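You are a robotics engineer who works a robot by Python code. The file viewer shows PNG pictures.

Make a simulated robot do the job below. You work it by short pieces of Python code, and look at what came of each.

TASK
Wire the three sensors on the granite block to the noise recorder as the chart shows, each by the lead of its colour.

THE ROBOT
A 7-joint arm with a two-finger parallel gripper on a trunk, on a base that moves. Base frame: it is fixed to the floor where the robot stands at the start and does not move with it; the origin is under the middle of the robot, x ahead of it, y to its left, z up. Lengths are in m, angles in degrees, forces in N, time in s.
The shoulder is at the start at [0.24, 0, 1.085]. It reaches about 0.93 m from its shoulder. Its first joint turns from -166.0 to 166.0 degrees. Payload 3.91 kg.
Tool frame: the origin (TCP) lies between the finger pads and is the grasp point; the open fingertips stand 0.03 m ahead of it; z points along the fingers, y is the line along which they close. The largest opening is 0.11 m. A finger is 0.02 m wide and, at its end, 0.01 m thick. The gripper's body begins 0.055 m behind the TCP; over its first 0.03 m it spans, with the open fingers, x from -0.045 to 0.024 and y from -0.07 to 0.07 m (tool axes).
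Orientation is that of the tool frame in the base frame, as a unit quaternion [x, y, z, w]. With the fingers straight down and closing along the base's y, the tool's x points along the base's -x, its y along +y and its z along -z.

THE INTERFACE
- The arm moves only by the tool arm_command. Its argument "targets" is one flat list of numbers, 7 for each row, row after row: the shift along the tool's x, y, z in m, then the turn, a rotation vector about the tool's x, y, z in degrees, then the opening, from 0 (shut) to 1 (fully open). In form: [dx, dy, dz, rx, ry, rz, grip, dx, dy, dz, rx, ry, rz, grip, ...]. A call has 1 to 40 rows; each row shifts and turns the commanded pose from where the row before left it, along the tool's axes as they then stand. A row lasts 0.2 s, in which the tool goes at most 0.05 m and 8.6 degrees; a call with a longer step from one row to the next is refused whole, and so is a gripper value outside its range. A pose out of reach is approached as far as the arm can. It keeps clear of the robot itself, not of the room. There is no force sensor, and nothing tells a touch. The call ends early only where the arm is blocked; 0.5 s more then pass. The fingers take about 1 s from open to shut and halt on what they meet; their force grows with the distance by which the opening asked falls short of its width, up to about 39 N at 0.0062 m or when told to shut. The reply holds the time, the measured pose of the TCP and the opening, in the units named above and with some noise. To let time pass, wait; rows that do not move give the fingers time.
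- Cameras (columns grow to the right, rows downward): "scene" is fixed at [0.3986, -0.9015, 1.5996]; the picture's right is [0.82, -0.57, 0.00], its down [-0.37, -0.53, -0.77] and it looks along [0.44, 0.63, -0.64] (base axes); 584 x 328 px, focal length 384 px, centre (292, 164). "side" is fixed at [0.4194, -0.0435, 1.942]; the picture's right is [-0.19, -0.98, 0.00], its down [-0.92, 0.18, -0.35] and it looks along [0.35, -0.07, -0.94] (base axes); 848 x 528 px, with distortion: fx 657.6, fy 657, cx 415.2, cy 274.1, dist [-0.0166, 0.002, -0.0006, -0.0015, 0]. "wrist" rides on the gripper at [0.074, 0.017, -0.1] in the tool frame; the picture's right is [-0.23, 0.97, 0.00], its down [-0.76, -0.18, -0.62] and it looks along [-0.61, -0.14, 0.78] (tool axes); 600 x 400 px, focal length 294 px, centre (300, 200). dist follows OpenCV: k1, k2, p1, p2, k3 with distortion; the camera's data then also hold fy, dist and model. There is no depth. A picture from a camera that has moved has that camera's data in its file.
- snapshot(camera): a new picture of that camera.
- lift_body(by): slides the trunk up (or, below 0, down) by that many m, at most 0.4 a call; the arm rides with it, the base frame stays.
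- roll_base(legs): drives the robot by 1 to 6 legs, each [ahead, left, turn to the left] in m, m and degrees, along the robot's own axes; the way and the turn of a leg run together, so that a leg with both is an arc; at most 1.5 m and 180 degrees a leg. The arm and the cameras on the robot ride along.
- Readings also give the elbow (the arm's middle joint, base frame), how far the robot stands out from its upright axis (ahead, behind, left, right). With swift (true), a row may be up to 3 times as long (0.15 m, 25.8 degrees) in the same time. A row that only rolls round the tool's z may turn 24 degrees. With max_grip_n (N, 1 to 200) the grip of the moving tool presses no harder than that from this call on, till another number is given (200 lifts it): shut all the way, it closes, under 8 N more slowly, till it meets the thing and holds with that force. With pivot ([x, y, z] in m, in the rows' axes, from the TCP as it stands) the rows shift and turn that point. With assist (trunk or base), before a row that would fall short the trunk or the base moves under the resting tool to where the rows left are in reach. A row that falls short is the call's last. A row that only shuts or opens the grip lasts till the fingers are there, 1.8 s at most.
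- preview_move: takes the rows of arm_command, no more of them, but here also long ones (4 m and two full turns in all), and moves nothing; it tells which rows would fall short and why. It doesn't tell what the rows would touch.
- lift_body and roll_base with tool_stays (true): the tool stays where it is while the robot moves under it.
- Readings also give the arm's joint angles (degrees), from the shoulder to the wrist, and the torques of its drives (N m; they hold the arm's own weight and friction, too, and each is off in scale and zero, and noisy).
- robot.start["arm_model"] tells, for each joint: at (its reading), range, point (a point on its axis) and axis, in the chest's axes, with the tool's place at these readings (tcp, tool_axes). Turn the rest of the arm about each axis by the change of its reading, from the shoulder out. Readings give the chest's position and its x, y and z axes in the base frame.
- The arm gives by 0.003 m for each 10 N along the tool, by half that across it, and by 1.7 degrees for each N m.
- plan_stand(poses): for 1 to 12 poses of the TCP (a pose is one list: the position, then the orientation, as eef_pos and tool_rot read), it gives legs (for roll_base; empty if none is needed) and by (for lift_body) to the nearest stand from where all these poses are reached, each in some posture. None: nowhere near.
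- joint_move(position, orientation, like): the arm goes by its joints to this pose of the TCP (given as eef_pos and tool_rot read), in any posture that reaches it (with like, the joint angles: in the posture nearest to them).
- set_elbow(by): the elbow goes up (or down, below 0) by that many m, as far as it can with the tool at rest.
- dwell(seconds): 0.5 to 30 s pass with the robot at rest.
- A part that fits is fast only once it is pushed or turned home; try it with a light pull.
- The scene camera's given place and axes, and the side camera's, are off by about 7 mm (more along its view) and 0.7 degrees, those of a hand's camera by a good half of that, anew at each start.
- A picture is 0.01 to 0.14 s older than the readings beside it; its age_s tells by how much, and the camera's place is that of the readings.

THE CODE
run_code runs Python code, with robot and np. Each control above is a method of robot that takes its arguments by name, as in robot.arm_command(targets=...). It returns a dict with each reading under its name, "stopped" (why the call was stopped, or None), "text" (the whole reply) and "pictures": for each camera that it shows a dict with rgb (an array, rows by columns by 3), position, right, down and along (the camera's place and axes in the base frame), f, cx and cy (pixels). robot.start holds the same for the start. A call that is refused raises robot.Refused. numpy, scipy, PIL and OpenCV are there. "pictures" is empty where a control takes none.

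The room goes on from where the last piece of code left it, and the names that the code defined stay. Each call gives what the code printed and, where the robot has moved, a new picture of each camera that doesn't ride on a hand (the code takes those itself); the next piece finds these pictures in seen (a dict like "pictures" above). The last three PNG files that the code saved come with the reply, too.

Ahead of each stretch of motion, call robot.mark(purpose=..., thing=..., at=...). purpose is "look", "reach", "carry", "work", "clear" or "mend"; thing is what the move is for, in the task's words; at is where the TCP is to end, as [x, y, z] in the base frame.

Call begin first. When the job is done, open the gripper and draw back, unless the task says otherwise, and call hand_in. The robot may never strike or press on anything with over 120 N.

Request:
begin()

```text
The code runs in /workdir/runs/start0.
time: 0.0
eef_pos: [0.4811, -0.1857, 1.1494]
tool_rot: [0.0, 1.0, 0.0, -0.001]
grip_width: 0.1101
joint angles: [-27.6, 105.4, 50.7, 122.8, 53.4, 111.7, 72.0]
joint torques: [0.88, 12.25, -6.18, -3.77, -0.09, 0.15, 0.04]
elbow: [0.5574, 0.1333, 1.2033]
trunk travel left (down, up): [-0.6, 0.082]
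robot x, y, heading: [-0.0028, -0.0001, -0.1]
stands out: [0.629, 0.34, 0.34, 0.34]
chest position: [0.1398, -0.0008, 1.0848]
chest axes: [[1.0, 0.0, 0.0], [0.0, 1.0, 0.0], [0.0, 0.0, 1.0]]
at 0 s; pictures: scene, side
```

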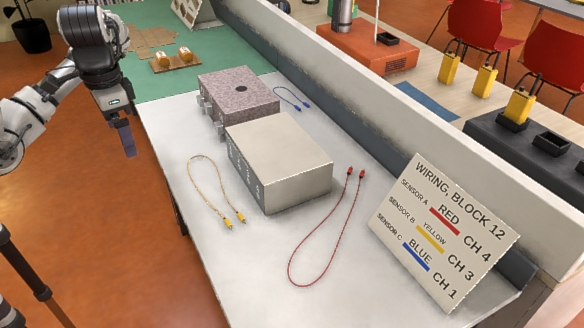

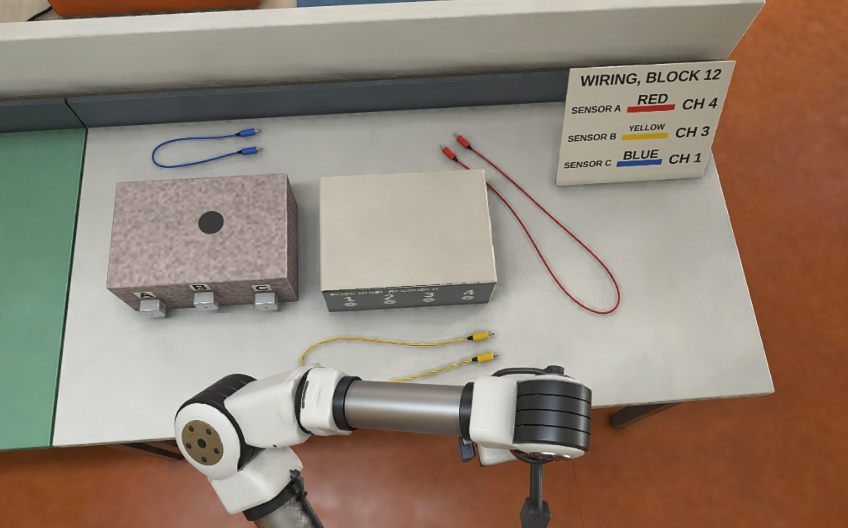

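```python
from PIL import Image
import cv2, json
print(robot.start.keys())
print(robot.start['arm_model'])
print(robot.start['text'])
P={}
for c in ['scene','side','wrist']:
    r=robot.snapshot(camera=c)
    p=r['pictures'][c]; P[c]=p
    print(c,{k:v for k,v in p.items() if k!='rgb'})
def save(img,name,box=None,s=1):
    im=Image.fromarray(img)
    if box: im=im.crop(box)
    im=im.resize((int(im.width*s),int(im.height*s)),Image.BICUBIC); im.save(name)
save(P['side']['rgb'],'a.png',(90,110,530,400),3.5)
save(P['scene']['rgb'],'b.png',(170,50,400,300),5)
save(P['wrist']['rgb'],'c.png',None,2)
```

```text
dict_keys(['stopped', 'text', 'time', 'eef_pos', 'tool_rot', 'grip_width', 'joint angles', 'joint torques', 'elbow', 'trunk travel left (down, up)', 'robot x, y, heading', 'stands out', 'chest position', 'chest axes', 'pictures', 'arm_model'])
{'at': [-27.56, 105.38, 50.67, 122.76, 53.43, 111.73, 72.02], 'range': [[-164.0, 164.0], [-66.0, 124.0], [-147.0, 147.0], [2.0, 147.0], [-164.0, 164.0], [-115.0, 115.0], [-172.0, 172.0]], 'point': [[0.1, 0.0, 0.1], [0.1, 0.0, 0.0], [0.1923, 0.0482, 0.0286], [0.4151, 0.1336, 0.117], [0.4114, 0.0305, 0.1792], [0.3411, -0.1857, 0.2699], [0.3411, -0.1858, 0.1999]], 'axis': [[0.0, 0.0, -1.0], [0.4626, -0.8866, 0.0], [0.8548, 0.4461, 0.2652], [0.4751, -0.467, -0.7458], [-0.287, -0.8835, 0.3703], [0.9511, -0.3088, 0.0003], [0.0002, -0.0002, -1.0]], 'slides': [False, False, False, False, False, False, False], 'tcp': [0.3412, -0.1858, 0.0649], 'tool_axes': [[-1.0, 0.0001, -0.0002], [0.0001, 1.0, -0.0002], [0.0002, -0.0002, -1.0]]}
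time: 0.0
eef_pos: [0.4811, -0.1857, 1.1494]
tool_rot: [0.0, 1.0, 0.0, -0.001]
grip_width: 0.1101
joint angles: [-27.6, 105.4, 50.7, 122.8, 53.4, 111.7, 72.0]
joint torques: [0.88, 12.25, -6.18, -3.77, -0.09, 0.15, 0.04]
elbow: [0.5574, 0.1333, 1.2033]
trunk travel left (down, up): [-0.6, 0.082]
robot x, y, heading: [-0.0028, -0.0001, -0.1]
stands out: [0.629, 0.34, 0.34, 0.34]
chest position: [0.1398, -0.0008, 1.0848]
chest axes: [[1.0, 0.0, 0.0], [0.0, 1.0, 0.0], [0.0, 0.0, 1.0]]
scene {'position': array([ 0.3986, -0.9015,  1.5996]), 'right': array([ 0.821 , -0.5709,  0.    ]), 'down': array([-0.3657, -0.5259, -0.7679]), 'along': array([ 0.4384,  0.6305, -0.6406]), 'f': 384.5, 'cx': 292.0, 'cy': 164.0, 'age_s': 0.04}
side {'position': array([ 0.4194, -0.0435,  1.942 ]), 'right': array([-0.1894, -0.9819,  0.    ]), 'down': array([-0.9183,  0.1772, -0.3542]), 'along': array([ 0.3477, -0.0671, -0.9352]), 'f': 657.6, 'cx': 415.2, 'cy': 274.1, 'fy': 657.0, 'dist': array([-0.0166,  0.002 , -0.0006, -0.0015,  0.    ]), 'model': 'radial', 'age_s': 0.022}
wrist {'position': array([ 0.4078, -0.1696,  1.2504]), 'right': array([ 2.274e-01,  9.738e-01, -2.000e-04]), 'down': array([ 0.7614, -0.1777,  0.6233]), 'along': array([ 0.607, -0.142, -0.782]), 'f': 293.8, 'cx': 300.0, 'cy': 200.0, 'age_s': 0.03}
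at 0 s; pictures: a.png, b.png, c.png
```

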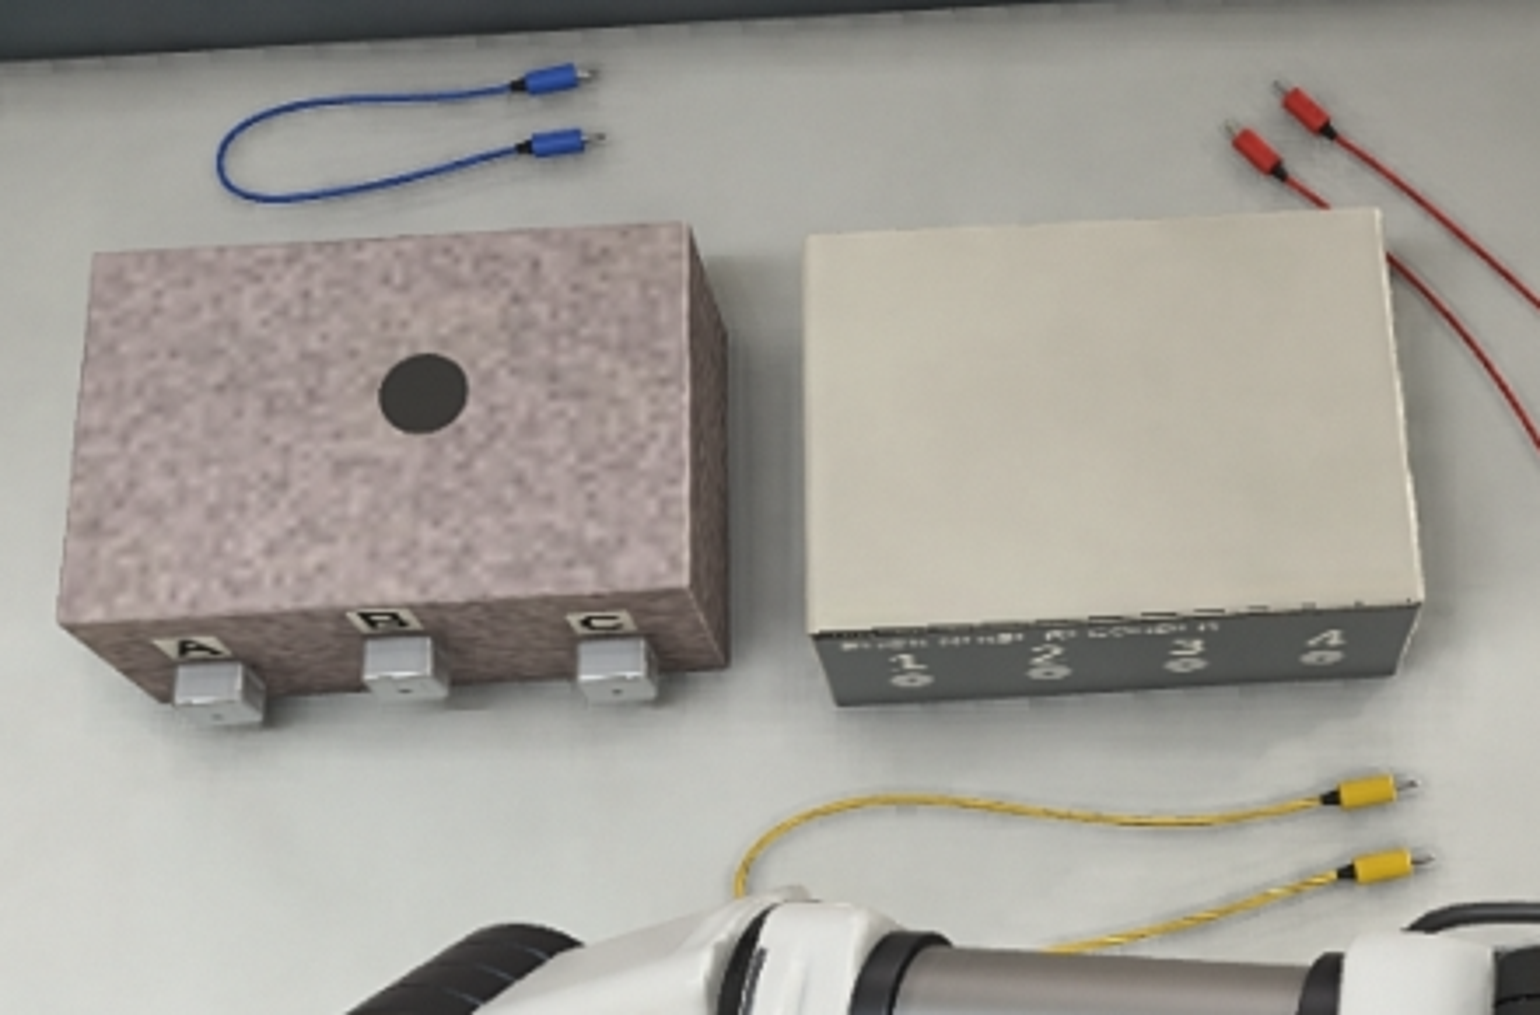

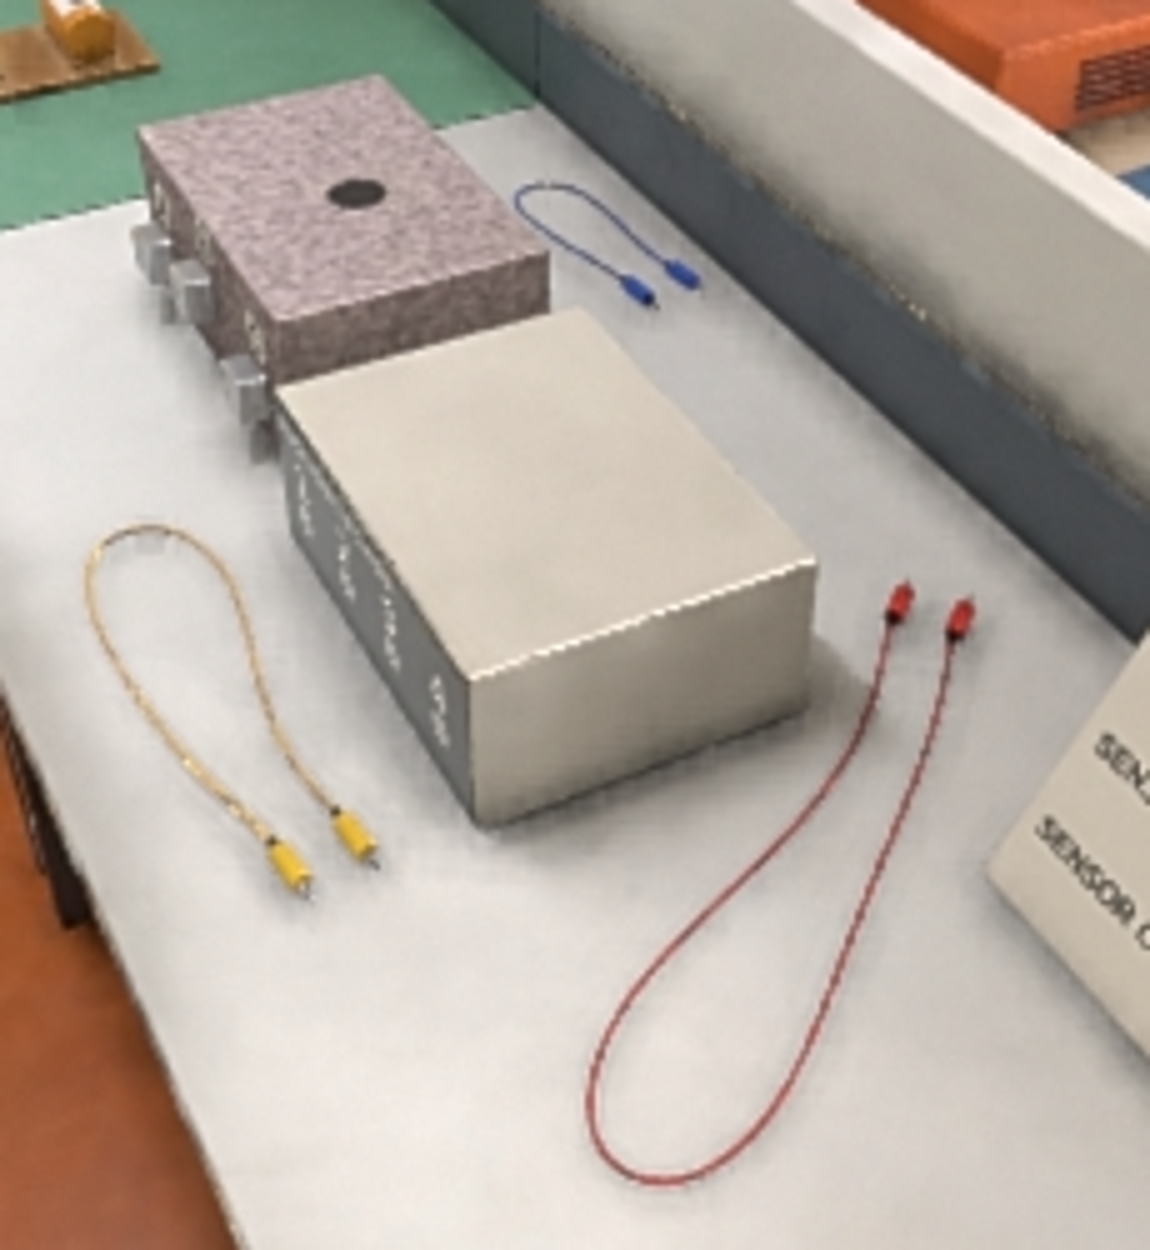

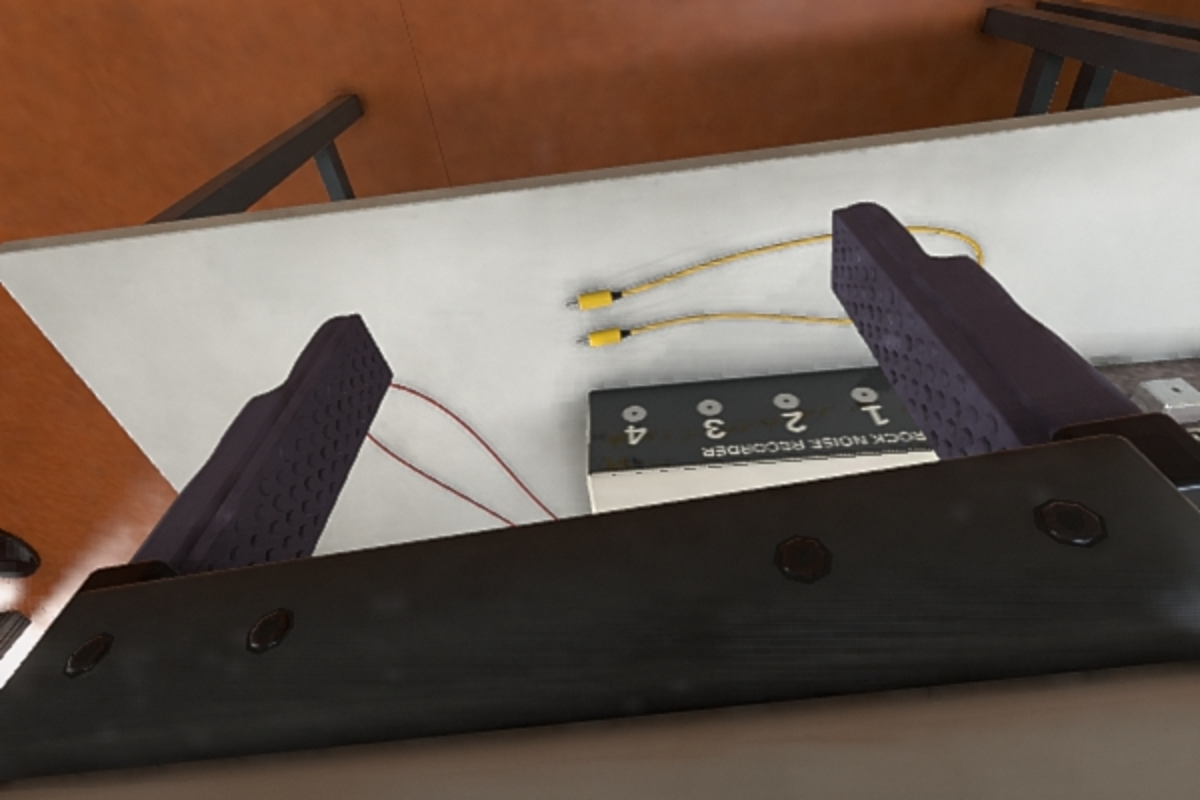

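```python
from scipy.spatial.transform import Rotation as Rot
np.set_printoptions(precision=4,suppress=True,linewidth=160)
def ray(p,uv):
    if 'dist' in p:
        K=np.array([[p['f'],0,p['cx']],[0,p.get('fy',p['f']),p['cy']],[0,0,1]])
        x,y=cv2.undistortPoints(np.array([[uv]],float),K,p['dist'])[0,0]
    else: x,y=(uv[0]-p['cx'])/p['f'],(uv[1]-p['cy'])/p['f']
    d=p['right']*x+p['down']*y+p['along']
    return np.array(p['position']),d/np.linalg.norm(d)
def proj(p,X):
    d=np.array(X)-p['position']; x,y,z=d@p['right'],d@p['down'],d@p['along']
    x/=z;y/=z
    if 'dist' in p:
        k1,k2,p1,p2,k3=p['dist']; r2=x*x+y*y; s=1+k1*r2+k2*r2*r2
        x,y=x*s+2*p1*x*y+p2*(r2+2*x*x), y*s+p1*(r2+2*y*y)+2*p2*x*y
    return np.array([p['cx']+p['f']*x,p['cy']+p.get('fy',p['f'])*y])
def tri(obs):
    A=np.zeros((3,3));b=np.zeros(3);R=[]
    for p,uv in obs:
        o,d=ray(p,uv);M=np.eye(3)-np.outer(d,d);A+=M;b+=M@o;R.append((o,M))
    X=np.linalg.solve(A,b)
    return X,[round(float(np.linalg.norm(M@(X-o))),4) for o,M in R]
def onz(p,uv,z):
    o,d=ray(p,uv);return o+d*(z-o[2])/d[2]
S=lambda x,y:(P['side'],(90+x/3.5,110+y/3.5))
C=lambda x,y:(P['scene'],(170+x/5,50+y/5))
W=lambda x,y:(P['wrist'],(x/2,y/2))
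pts={'Yfar':[S(1366,791),C(354,835),W(605,338)],'Ynear':[S(1381,865),C(289,863),W(595,301)],
'Bfar':[S(551,78),C(682,274)],'Bnear':[S(557,143),C(638,290)],
'Rl':[S(1256,151),C(900,602)],'Rr':[S(1306,110),C(961,617)],
'rec_tfr':[S(1423,601),C(471,678),W(588,473)],'rec_tfl':[S(808,633),C(274,388)],'rec_tbr':[S(1380,209),C(817,562)],'rec_tbl':[S(806,237),C(580,309)],
'rec_bfr':[S(1396,673),C(476,824),W(590,391)],
'ch4':[S(1321,657),C(441,735),W(634,413)],'ch3':[S(1186,665),C(392,660),W(709,407)],'ch2':[S(1049,672),C(348,590),W(786,401)],'ch1':[S(912,680),C(307,530),W(864,395)],
'blk_tfr':[S(689,587),C(273,321)],'blk_tfl':[S(57,622),C(137,129)],'blk_tbl':[S(93,253),C(379,74)],'blk_tbr':[S(686,222),C(549,251)],
'sC':[S(617,691),W(1180,391)],'hole':[S(423,393),C(356,193)]}
for k,v in pts.items():
    print(k,*tri(v))
save(P['side']['rgb'],'a.png',(540,50,750,200),5)
```

```text
Yfar [ 0.6987 -0.2235  0.7966] [0.009, 0.0033, 0.0105]
Ynear [ 0.6585 -0.2227  0.7986] [0.0097, 0.003, 0.011]
Bfar [1.2019 0.1491 0.8056] [0.0034, 0.0034]
Bnear [1.1593 0.1501 0.8049] [0.0029, 0.0029]
Rl [ 1.0864 -0.2409  0.7943] [0.0018, 0.0018]
Rr [ 1.1074 -0.2748  0.7952] [0.0015, 0.0015]
rec_tfr [ 0.7607 -0.2539  0.9038] [0.0067, 0.0045, 0.0103]
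rec_tfl [0.7997 0.0421 0.9132] [0.0025, 0.0025]
rec_tbr [ 0.9773 -0.2775  0.9037] [0.0016, 0.0016]
rec_tbl [1.0126 0.0137 0.9098] [0.0022, 0.0022]
rec_bfr [ 0.7594 -0.2529  0.7926] [0.0082, 0.0038, 0.0108]
ch4 [ 0.7651 -0.2115  0.8279] [0.008, 0.0035, 0.0094]
ch3 [ 0.7738 -0.1421  0.8281] [0.0075, 0.0043, 0.0092]
ch2 [ 0.7834 -0.072   0.8281] [0.007, 0.005, 0.0091]
ch1 [ 0.7929 -0.002   0.8261] [0.0067, 0.0054, 0.0078]
blk_tfr [0.8273 0.0928 0.9267] [0.0031, 0.0031]
blk_tfl [0.8637 0.3841 0.9308] [0.0034, 0.0034]
blk_tbl [1.0579 0.3612 0.9313] [0.0028, 0.0028]
blk_tbr [1.0257 0.071  0.9221] [0.002, 0.002]
sC [0.7596 0.1455 0.9358] [0.0272, 0.0272]
hole [0.9513 0.2069 0.9291] [0.0025, 0.0025]
at 0 s; pictures: a.png
```

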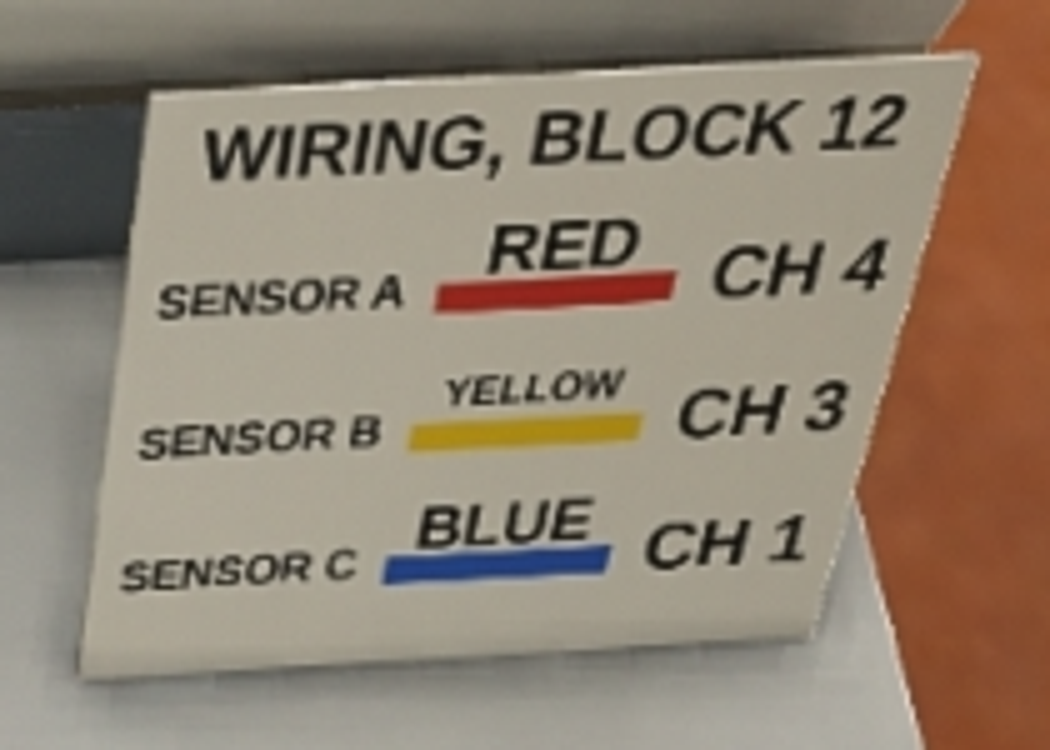

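```python
def TR(r): return np.array(r['eef_pos']),Rot.from_quat(r['tool_rot']).as_matrix()
r0=robot.snapshot(camera='wrist'); p0,R0=TR(r0); pw=r0['pictures']['wrist']
print(r0.keys())
print('cam in tool',R0.T@(pw['position']-p0),R0.T@pw['right'],R0.T@pw['down'],R0.T@pw['along'])
def toolray(pw,p0,R0,uv):
    o,d=ray(pw,uv);return R0.T@(o-p0),R0.T@d
for n,uv in dict(bodyL=(85,590),bodyR=(1120,437),carL=(92,572),carR=(1160,413)).items():
    o,d=toolray(pw,p0,R0,np.array(uv)/2); print(n,o+d*(0.024-o[0])/d[0], o+d*(-0.055-o[2])/d[2])
for n,uv in dict(tipL1=(358,316),tipL2=(392,378),tipR1=(833,210),tipR2=(833,290)).items():
    o,d=toolray(pw,p0,R0,np.array(uv)/2); y=-0.055 if 'L' in n else 0.055; print(n,o+d*(y-o[1])/d[1])
s=P['side']
for n,uv in dict(front_l=(52,445),front_r=(773,393),back_l=(86,127),back_m=(400,112),back_r=(560,102),chart_bl=(556,186),chart_br=(702,178)).items(): print(n,onz(s,uv,0.79))
print('part',tri([(s,(66,99)),C(540,10)]),tri([(s,(86,127)),C(537,105)]))
print('chart',tri([(s,(570,68)),(P['scene'],(417,152))]),tri([(s,(735,61)),(P['scene'],(520,236))]))
for n,a,b in [('A',(176,663),(134,226)),('B',(364,640),(170,263)),('C',(579,643),(222,360))]:
    print(n,tri([S(a[0],a[1]+35),C(*b)]))
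save(P['scene']['rgb'],'a.png',(0,0,200,200),6)
save(P['side']['rgb'],'b.png',(420,340,640,528),5)
save(P['side']['rgb'],'c.png',(120,270,300,330),8)
```

```text
Traceback (most recent call last):
  File "code3", line 3, in <module>
    r0=robot.snapshot(camera='wrist'); p0,R0=TR(r0); pw=r0['pictures']['wrist']
                                             ~~^^^^
  File "code3", line 2, in TR
    def TR(r): return np.array(r['eef_pos']),Rot.from_quat(r['tool_rot']).as_matrix()
                               ~^^^^^^^^^^^
KeyError: 'eef_pos'
at 0 s; pictures: none, as the robot has not moved
```

```python
print(r0.keys(), r0['text'])
p0,R0=TR(robot.start); pw=r0['pictures']['wrist']
for i in range(4):
    q=robot.snapshot(camera='wrist')['pictures']['wrist']; print(q['position'],q['right'],q['along'])
print('cam in tool',R0.T@(pw['position']-p0),R0.T@pw['right'],R0.T@pw['down'],R0.T@pw['along'])
def toolray(pw,p0,R0,uv):
    o,d=ray(pw,uv);return R0.T@(o-p0),R0.T@d
for n,uv in dict(bodyL=(85,590),bodyR=(1120,437),carL=(92,572),carR=(1160,413)).items():
    o,d=toolray(pw,p0,R0,np.array(uv)/2); print(n,o+d*(0.024-o[0])/d[0], o+d*(-0.055-o[2])/d[2])
for n,uv in dict(tipL1=(358,316),tipL2=(392,378),tipR1=(833,210),tipR2=(833,290)).items():
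    o,d=toolray(pw,p0,R0,np.array(uv)/2); y=-0.055 if 'L' in n else 0.055; print(n,o+d*(y-o[1])/d[1])
s=P['side']
for n,uv in dict(front_l=(52,445),front_r=(773,393),back_l=(86,127),back_m=(400,112),back_r=(560,102),chart_bl=(556,186),chart_br=(702,178)).items(): print(n,onz(s,uv,0.79))
print('part',tri([(s,(66,99)),C(540,10)]),tri([(s,(86,127)),C(537,105)]))
print('chart',tri([(s,(570,68)),(P['scene'],(417,152))]),tri([(s,(735,61)),(P['scene'],(520,236))]))
for n,a,b in [('A',(176,663),(134,226)),('B',(364,640),(170,263)),('C',(579,643),(222,360))]:
    print(n,tri([S(a[0],a[1]+35),C(*b)]))
save(P['scene']['rgb'],'a.png',(0,0,200,200),6)
save(P['side']['rgb'],'b.png',(420,340,640,528),5)
save(P['side']['rgb'],'c.png',(120,270,300,330),8)
```

```text
dict_keys(['stopped', 'text', 'taken', 'pictures']) taken
[ 0.4078 -0.1696  1.2504] [ 0.2274  0.9738 -0.0002] [ 0.607 -0.142 -0.782]
[ 0.4078 -0.1696  1.2504] [ 0.2274  0.9738 -0.0002] [ 0.607 -0.142 -0.782]
[ 0.4078 -0.1696  1.2504] [ 0.2274  0.9738 -0.0002] [ 0.607 -0.142 -0.782]
[ 0.4078 -0.1696  1.2504] [ 0.2274  0.9738 -0.0002] [ 0.607 -0.142 -0.782]
cam in tool [ 0.0735  0.0161 -0.1009] [-0.2274  0.9738 -0.0003] [-0.7602 -0.1777 -0.6248] [-0.6086 -0.142   0.7808]
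bodyL [ 0.024  -0.0635 -0.0571] [ 0.0216 -0.0673 -0.055 ]
bodyR [ 0.024   0.057  -0.0581] [ 0.0204  0.0599 -0.055 ]
carL [ 0.024  -0.0647 -0.0542] [ 0.0249 -0.0633 -0.055 ]
carR [ 0.024   0.0621 -0.0558] [ 0.0231  0.0629 -0.055 ]
tipL1 [ 0.0177 -0.055   0.0187]
tipL2 [-0.0005 -0.055   0.0183]
tipR1 [0.0151 0.055  0.0259]
tipR2 [-0.0045  0.055   0.025 ]
front_l [0.6576 0.5433 0.79  ]
front_r [ 0.5072 -0.7041  0.79  ]
back_l [1.2928 0.4758 0.79  ]
back_m [ 1.2058 -0.1634  0.79  ]
back_r [ 1.1674 -0.4955  0.79  ]
chart_bl [ 0.9779 -0.4349  0.79  ]
chart_br [ 0.9405 -0.7265  0.79  ]
part (array([1.2789, 0.4658, 0.8932]), [0.0052, 0.0052]) (array([1.277 , 0.4706, 0.8012]), [0.006, 0.006])
chart (array([ 1.0986, -0.4507,  0.997 ]), [0.0003, 0.0003]) (array([ 1.0664, -0.7503,  0.9871]), [0.0008, 0.0008])
A (array([0.8382, 0.3529, 0.8717]), [0.0042, 0.0042])
B (array([0.8256, 0.2564, 0.8908]), [0.0039, 0.0039])
C (array([0.815 , 0.16  , 0.8645]), [0.0032, 0.0032])
at 0 s; pictures: a.png, b.png, c.png
```

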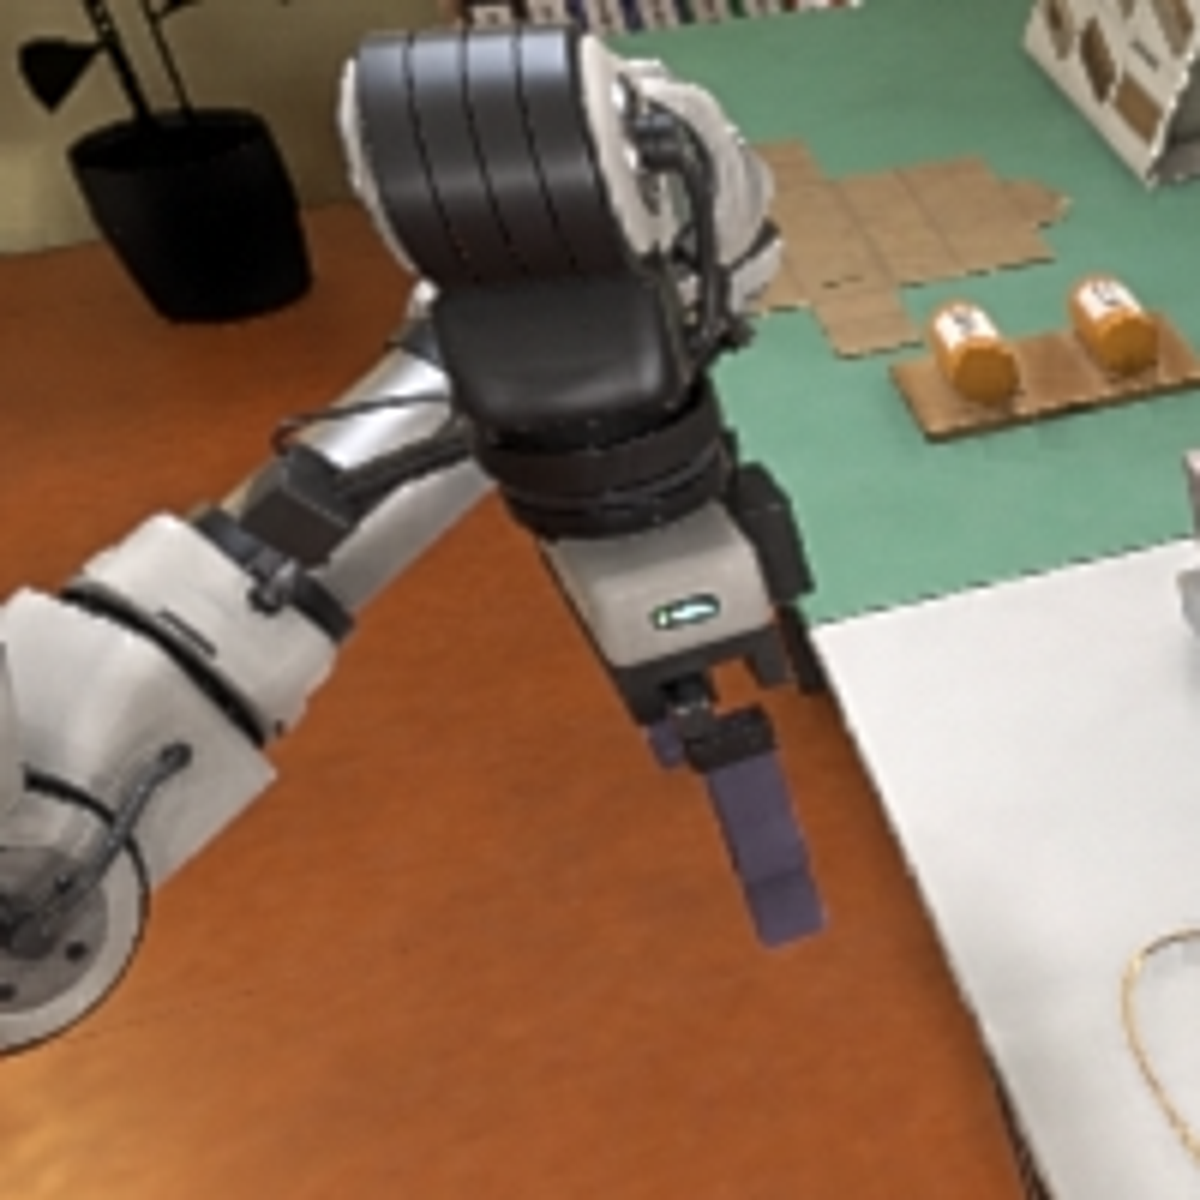

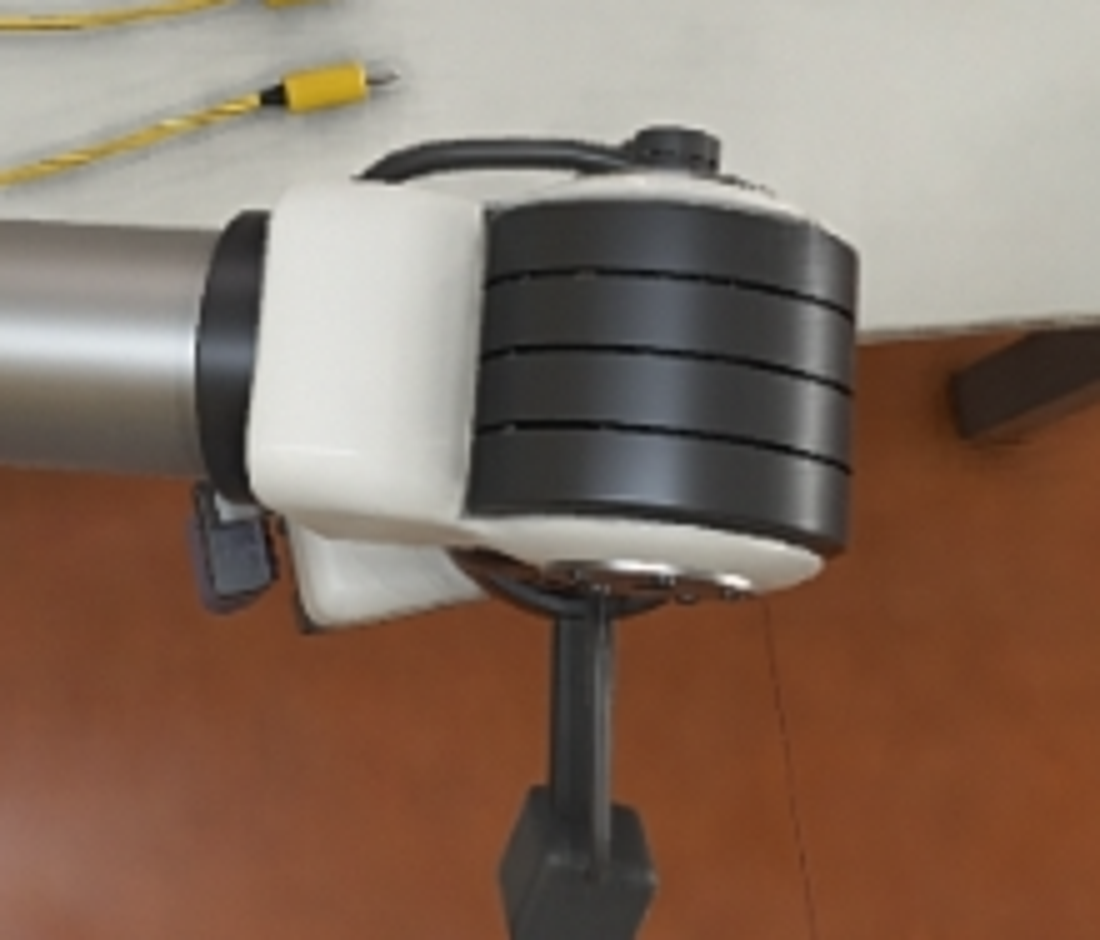

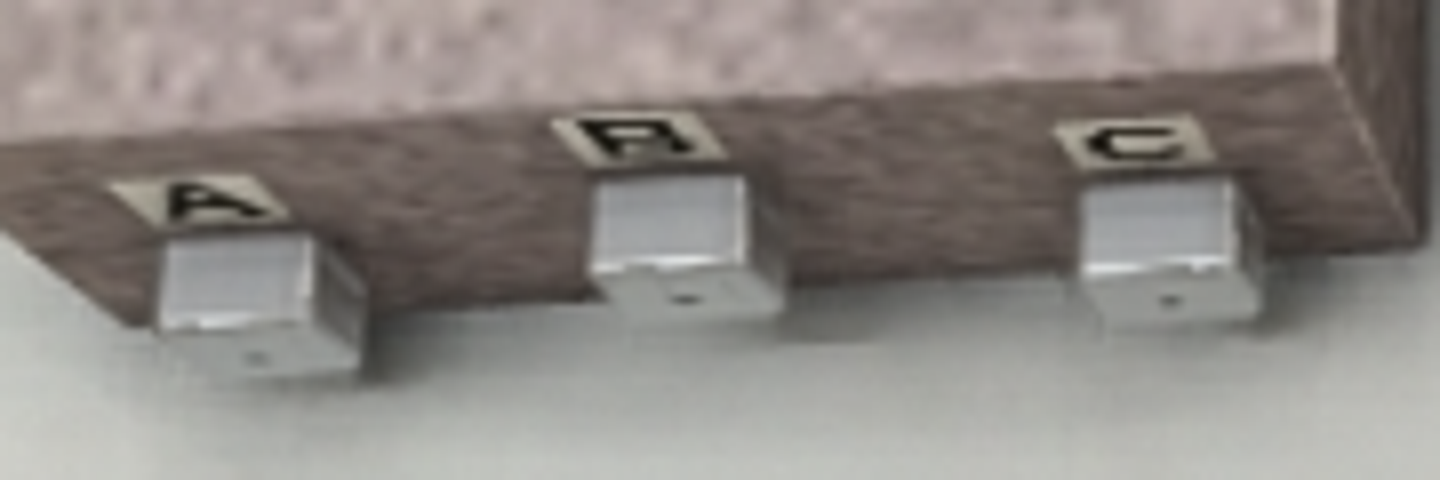

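```python
from scipy.spatial.transform import Slerp
def frame(h,t=20,roll=0):
    # h: heading of the plug's pin, t: lean of fingers toward the pin, roll: about the pin
    B=np.diag([-1.,1,-1])
    return (Rot.from_euler('z',h,degrees=True)*Rot.from_euler('x',roll,degrees=True)*Rot.from_euler('y',-t,degrees=True)).as_matrix()@B
print(frame(0,20))
cmd={'p':p0.copy(),'R':R0.copy(),'g':1.0}
def mkrows(wps,v=0.04,w=7.0,start=None,ease=True):
    st=start or cmd
    ps=[st['p']]+[np.array(x[0],float) for x in wps]; Rs=[st['R']]+[x[1] for x in wps]; gs=[st['g']]+[x[2] for x in wps]
    L=[0]
    for i in range(len(wps)):
        a=np.degrees(np.linalg.norm(Rot.from_matrix(Rs[i].T@Rs[i+1]).as_rotvec()))
        L.append(L[-1]+max(np.linalg.norm(ps[i+1]-ps[i])/v,a/w,1e-3))
    L=np.array(L); T=L[-1]
    n=int(np.ceil(T))+(1 if (ease and T>2) else 0)
    wts=np.ones(n)
    if ease and n>3: wts[0]=wts[-1]=0.5
    u=np.concatenate([[0],np.cumsum(wts)])/wts.sum()*T; u[-1]=T
    sl=Slerp(L,Rot.from_matrix(np.array(Rs)))
    pp=np.array([np.interp(u,L,np.array(ps)[:,k]) for k in range(3)]).T
    if len(wps)>1 and n>4:
        q=pp.copy(); q[1:-1]=0.25*pp[:-2]+0.5*pp[1:-1]+0.25*pp[2:]; pp=q
    RR=sl(np.clip(u,0,T)).as_matrix(); gg=np.interp(u,L,gs)
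    rows=[]
    for i in range(n):
        rows.append(list(RR[i].T@(pp[i+1]-pp[i]))+list(Rot.from_matrix(RR[i].T@RR[i+1]).as_rotvec(degrees=True))+[float(np.clip(gg[i+1],0,1))])
    return np.array(rows),dict(p=ps[-1],R=Rs[-1],g=gs[-1])
def prev(wps,**k):
    rows,_=mkrows(wps,**k); r=robot.preview_move(targets=[float(x) for x in rows.ravel()]); print(len(rows),r['text']); return r
LOG=[]
def report(r):
    p,R=TR(r); LOG.append(r)
    print('t',r['time'],'stopped',r['stopped'],'p',p,'err mm',(p-cmd['p'])*1000,'rot err',Rot.from_matrix(R@cmd['R'].T).as_rotvec(degrees=True).round(2),'grip',r['grip_width'])
    print('  q',r['joint angles'],'tau',r['joint torques'],'elbow',r['elbow'],'trunk',r['trunk travel left (down, up)'])
def go(wps,v=0.04,w=7.0,ease=True,**k):
    rows,end=mkrows(wps,v,w,ease=ease)
    assert len(rows)<=40,len(rows)
    r=robot.arm_command(targets=[float(x) for x in rows.ravel()],**k)
    cmd.update(end); report(r)
    if r['stopped']: print(r['text'])
    return r
V={}
def look(name,n=4,cam='wrist'):
    ims=[robot.snapshot(camera=cam)['pictures'][cam] for i in range(n)]
    p=dict(ims[-1]); p['rgb']=np.mean([x['rgb'].astype(float) for x in ims],0).round().astype(np.uint8)
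    p['cp']=cmd['p'].copy(); p['cR']=cmd['R'].copy()
    if LOG: p['mp'],p['mR']=TR(LOG[-1]); p['grip']=LOG[-1]['grip_width']
    else: p['mp'],p['mR']=p0,R0; p['grip']=0.11
    V[name]=p
    if cam=='wrist': print(name,'cam in measured tool',p['mR'].T@(p['position']-p['mp']),'in cmd tool',p['cR'].T@(p['position']-p['cp']),'age',p['age_s'])
    return p
look('w0',8); look('side0',8,'side'); look('scene0',8,'scene')
print(np.abs(V['w0']['rgb'].astype(float)-P['wrist']['rgb']).mean())
prev([([0.59,-0.19,1.02],frame(-45,10),0.6),([0.68,-0.19,0.92],frame(-90,20),0.27),([0.695,-0.212,0.825],frame(-90,20),0.27),([0.68,-0.19,0.92],frame(-90,20),0.27)])
```

```text
[[-0.9397  0.      0.342 ]
 [ 0.      1.      0.    ]
 [-0.342   0.     -0.9397]]
w0 cam in measured tool [ 0.0735  0.0161 -0.1009] in cmd tool [ 0.0735  0.0161 -0.1009] age 0.03
0.9644597222222222
20 would fall short: row 12, 13, 14, 15, 16 (row 12: joint 7 at its end (1 is at the shoulder); short by 0.006 m and 2.0 degrees; another posture of the arm reaches the last pose; with assist the robot looks for a place from which the rows are in reach)
at 0 s; pictures: scene, side
```

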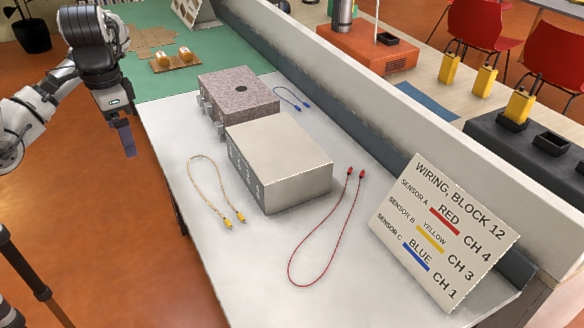

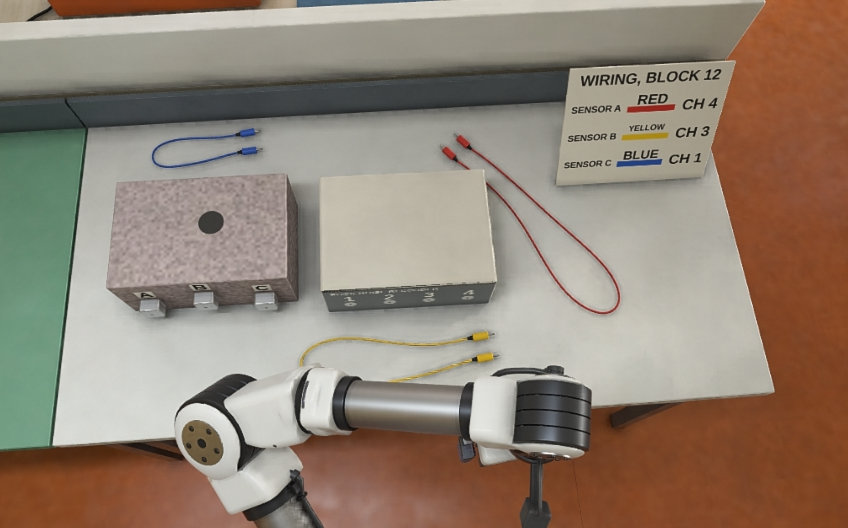

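```python
from scipy.optimize import least_squares
AM=robot.start['arm_model']; q0=np.array(AM['at']); rng=np.array(AM['range']); AP=np.array(AM['point']); AX=np.array(AM['axis']); AX/=np.linalg.norm(AX,axis=1)[:,None]
TA=np.array(AM['tool_axes']).T
def fk(q,chest=(0.1398,-0.0008,1.0848),hd=0):
    R=np.eye(3);t=np.zeros(3);pts=[]
    for i in range(7):
        pts.append(R@AP[i]+t)
        Ri=Rot.from_rotvec(AX[i]*np.radians(q[i]-q0[i])).as_matrix()
        t=R@(AP[i]-Ri@AP[i])+t; R=R@Ri
    H=Rot.from_euler('z',hd,degrees=True).as_matrix(); c=np.array(chest)
    return H@(R@np.array(AM['tcp'])+t)+c,H@R@TA,np.array(pts)@H.T+c
def ik(p,R,qs,chest=(0.1398,-0.0008,1.0848),hd=0,wreg=1e-5):
    def f(q):
        a,B,_=fk(q,chest,hd); return np.concatenate([a-p,0.3*Rot.from_matrix(B@R.T).as_rotvec(),wreg*(q-qs)])
    s=least_squares(f,np.clip(qs,rng[:,0]+1,rng[:,1]-1),bounds=(rng[:,0],rng[:,1]),max_nfev=60)
    return s.x,np.linalg.norm(s.fun[:6])
rs=np.random.RandomState(0)
def sols(p,R,n=25,**k):
    out=[]
    for i in range(n):
        q,e=ik(np.array(p),R,rs.uniform(rng[:,0],rng[:,1]),**k)
        if e<2e-3: out.append(q)
    out.sort(key=lambda q:(q[2]))
    for q in out: print(q.round(0),'elbow',fk(q,**k)[2][3].round(2),'margin',np.min(np.minimum(q-rng[:,0],rng[:,1]-q)).round(0))
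print('yellow grasp'); sols([0.695,-0.212,0.825],frame(-90,20),40)
print(ik(np.array([0.695,-0.212,0.825]),frame(-90,20),q0))
print('B'); print(ik(np.array([0.78,0.24,0.89]),frame(-7.5,20),q0))
```

```text
yellow grasp
[  66.  106. -113.  108.   83.  -77.  132.] elbow [ 0.41 -0.31  1.17] margin 18.0
[ 144.  -64.  -99.  108.  105.   87. -157.] elbow [0.52 0.17 0.93] margin 2.0
[144. -64. -99. 108. -75. -87.  23.] elbow [0.52 0.17 0.93] margin 2.0
[143. -66. -98. 108. -77. -86.  23.] elbow [0.53 0.17 0.94] margin 0.0
[ 143.  -66.  -98.  108.  103.   86. -157.] elbow [0.53 0.17 0.94] margin 0.0
[ 143.  -66.  -98.  108.  103.   86. -157.] elbow [0.53 0.17 0.94] margin 0.0
[  71.   66.  -82.  108.   51. -114.  117.] elbow [ 0.38 -0.3   0.94] margin 1.0
[  71.   65.  -81.  108. -131.  115.  -65.] elbow [ 0.38 -0.3   0.94] margin 0.0
[  71.   65.  -81.  108.   49. -115.  115.] elbow [ 0.38 -0.3   0.94] margin 0.0
[ -18.   36.   45.  108.  -49. -115.   38.] elbow [0.47 0.05 0.81] margin 0.0
[ -18.   36.   45.  108.  131.  115. -142.] elbow [0.47 0.05 0.81] margin 0.0
[ -18.   36.   45.  108.  131.  115. -142.] elbow [0.47 0.05 0.81] margin 0.0
[ -18.   36.   45.  108.  131.  115. -142.] elbow [0.47 0.05 0.81] margin 0.0
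[ -18.   36.   45.  108.  131.  115. -142.] elbow [0.47 0.05 0.81] margin 0.0
[ -27.   43.   59.  108.  -58. -108.   32.] elbow [0.49 0.09 0.84] margin 7.0
[ -30.   47.   64.  108.  -62. -104.   30.] elbow [0.49 0.11 0.85] margin 11.0
[ -31.   49.   66.  108.  -63. -102.   29.] elbow [0.5  0.12 0.86] margin 13.0
[-34.  54.  72. 108. -68. -97.  26.] elbow [0.51 0.14 0.88] margin 18.0
[ -35.   57.   75.  108.  110.   94. -155.] elbow [0.51 0.15 0.9 ] margin 17.0
[-36.  63.  80. 108. -74. -89.  23.] elbow [0.52 0.16 0.93] margin 26.0
[-36.  63.  80. 108. -74. -89.  23.] elbow [0.52 0.16 0.93] margin 26.0
[-36.  64.  80. 108. -75. -88.  23.] elbow [0.52 0.16 0.93] margin 27.0
[ -37.   85.   96.  108.   90.   67. -160.] elbow [0.55 0.19 1.05] margin 12.0
[ -30.  109.  116.  108.   68.   42. -154.] elbow [0.55 0.14 1.19] margin 15.0
(array([-19.9186, 123.4274, 132.3638, 119.0954,  89.9999,  19.0644, 172.    ]), np.float64(0.06605799420911337))
B
(array([-76.0228,  85.7558,  86.5059,  96.3063,  98.2698,  74.4154, 167.0157]), np.float64(3.1192270820685393e-06))
at 0 s; pictures: none, as the robot has not moved
```

```python
ph=np.array([0.66,-0.17,0.96]); Rh=frame(-90,20)
qh,e=ik(ph,Rh,np.array([-35,95,85,115,-80,-75,20.])); print(qh,e,fk(qh)[2][3])
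for s_ in np.linspace(0,1,11):
    q=q0+(qh-q0)*s_; p,R,pts=fk(q); print(round(s_,1),p,'cam',p+R@[0.1,0.02,-0.11],'wrist',pts[5],'elb',pts[3])
q=qh
for n,p,R in [('g',[0.695,-0.212,0.825],frame(-90,20)),('mid',[0.7,0,0.97],frame(-50,20)),('B',[0.78,0.24,0.9],frame(-7.5,20)),('A',[0.8,0.34,0.88],frame(-7.5,20)),('4',[0.74,-0.21,0.855],frame(-7.5,20))]:
    q,e=ik(np.array(p),R,q); print(n,q.round(0),round(e,4),fk(q)[2][3])
```

```text
[ -44.651    89.566    79.2046  116.8682 -100.4899  -80.7088   17.3986] 5.002536131691611e-07 [0.5203 0.2275 1.0886]
0.0 [ 0.481  -0.1866  1.1497] cam [ 0.381  -0.1666  1.2597] wrist [ 0.4809 -0.1865  1.3547] elb [0.5549 0.1328 1.2018]
0.1 [ 0.4253 -0.2275  1.1553] cam [ 0.3738 -0.1895  1.2909] wrist [ 0.5043 -0.1832  1.3392] elb [0.5543 0.1429 1.191 ]
0.2 [ 0.39   -0.2663  1.1977] cam [ 0.3923 -0.2113  1.3373] wrist [ 0.5269 -0.1785  1.3225] elb [0.5531 0.1529 1.18  ]
0.3 [ 0.3963 -0.3018  1.2588] cam [ 0.4459 -0.2288  1.3801] wrist [ 0.5485 -0.1723  1.3047] elb [0.5512 0.1629 1.1689]
0.4 [ 0.4499 -0.3299  1.3111] cam [ 0.5297 -0.2373  1.3981] wrist [ 0.5689 -0.1649  1.2857] elb [0.5486 0.1728 1.1577]
0.5 [ 0.5385 -0.3451  1.3283] cam [ 0.6253 -0.2325  1.3762] wrist [ 0.5881 -0.1563  1.2657] elb [0.5455 0.1825 1.1464]
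0.6 [ 0.6355 -0.3426  1.2966] cam [ 0.7074 -0.2121  1.3138] wrist [ 0.6057 -0.1466  1.2447] elb [0.5417 0.192  1.135 ]
0.7 [ 0.7103 -0.3209  1.22  ] cam [ 0.7548 -0.1777  1.2252] wrist [ 0.6219 -0.136   1.2228] elb [0.5372 0.2014 1.1235]
0.8 [ 0.7403 -0.2817  1.1193] cam [ 0.7588 -0.1336  1.1342] wrist [ 0.6363 -0.1245  1.2001] elb [0.5322 0.2104 1.1119]
0.9 [ 0.7193 -0.2297  1.0239] cam [ 0.7272 -0.0855  1.0644] wrist [ 0.6491 -0.1125  1.1767] elb [0.5265 0.2191 1.1003]
1.0 [ 0.66 -0.17  0.96] cam [ 0.68   -0.0384  1.0292] wrist [ 0.66   -0.0999  1.1526] elb [0.5203 0.2275 1.0886]
g [-37.  80.  93. 108. -87. -72.  20.] 0.0 [0.5429 0.1862 1.0218]
mid [-66.  90.  78. 119. -95. -81.  -3.] 0.0 [0.4157 0.3152 1.0907]
B [-76.  86.  85.  96. -82. -76. -13.] 0.0 [0.3615 0.3391 1.0629]
A [-74.  84.  85.  78. -85. -74.   4.] 0.0 [0.3697 0.3351 1.0515]
4 [-30.  79.  87. 109. -61. -89. -70.] 0.0 [0.5642 0.1433 1.0152]
at 0 s; pictures: none, as the robot has not moved
```

```python
robot.mark(purpose='reach',thing='yellow lead, first plug',at=[0.695,-0.212,0.825])
r=robot.joint_move(position=[float(x) for x in ph],orientation=[float(x) for x in Rot.from_matrix(Rh).as_quat()],like=[float(x) for x in qh])
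cmd.update(p=ph.copy(),R=Rh.copy()); report(r); print(r['text'])
p=look('w1',6); save(p['rgb'],'a.png',None,2.5)
```

```text
t 5.2 stopped None p [ 0.6606 -0.1698  0.9597] err mm [ 0.6  0.2 -0.3] rot err [-0.04  0.32 -0.06] grip 0.1101
  q [-44.0, 88.7, 76.7, 116.3, -100.9, -83.3, 17.0] tau [1.16, 15.24, -8.53, -0.62, -0.15, 0.53, 0.06] elbow [0.5214, 0.2249, 1.073] trunk [-0.6, 0.082]
time: 5.2
eef_pos: [0.6606, -0.1698, 0.9597]
tool_rot: [0.696, 0.696, -0.125, 0.121]
grip_width: 0.1101
joint angles: [-44.0, 88.7, 76.7, 116.3, -100.9, -83.3, 17.0]
joint torques: [1.16, 15.24, -8.53, -0.62, -0.15, 0.53, 0.06]
elbow: [0.5214, 0.2249, 1.073]
trunk travel left (down, up): [-0.6, 0.082]
robot x, y, heading: [-0.0028, -0.0001, -0.1]
stands out: [0.73, 0.34, 0.34, 0.34]
chest position: [0.1408, -0.0002, 1.0719]
chest axes: [[1.0, 0.0, -0.0004], [0.0, 1.0, 0.0], [0.0004, 0.0, 1.0]]
w1 cam in measured tool [ 0.0724  0.0178 -0.0993] in cmd tool [ 0.0727  0.0189 -0.0989] age 0.028
at 5 s; pictures: scene, side, a.png
```

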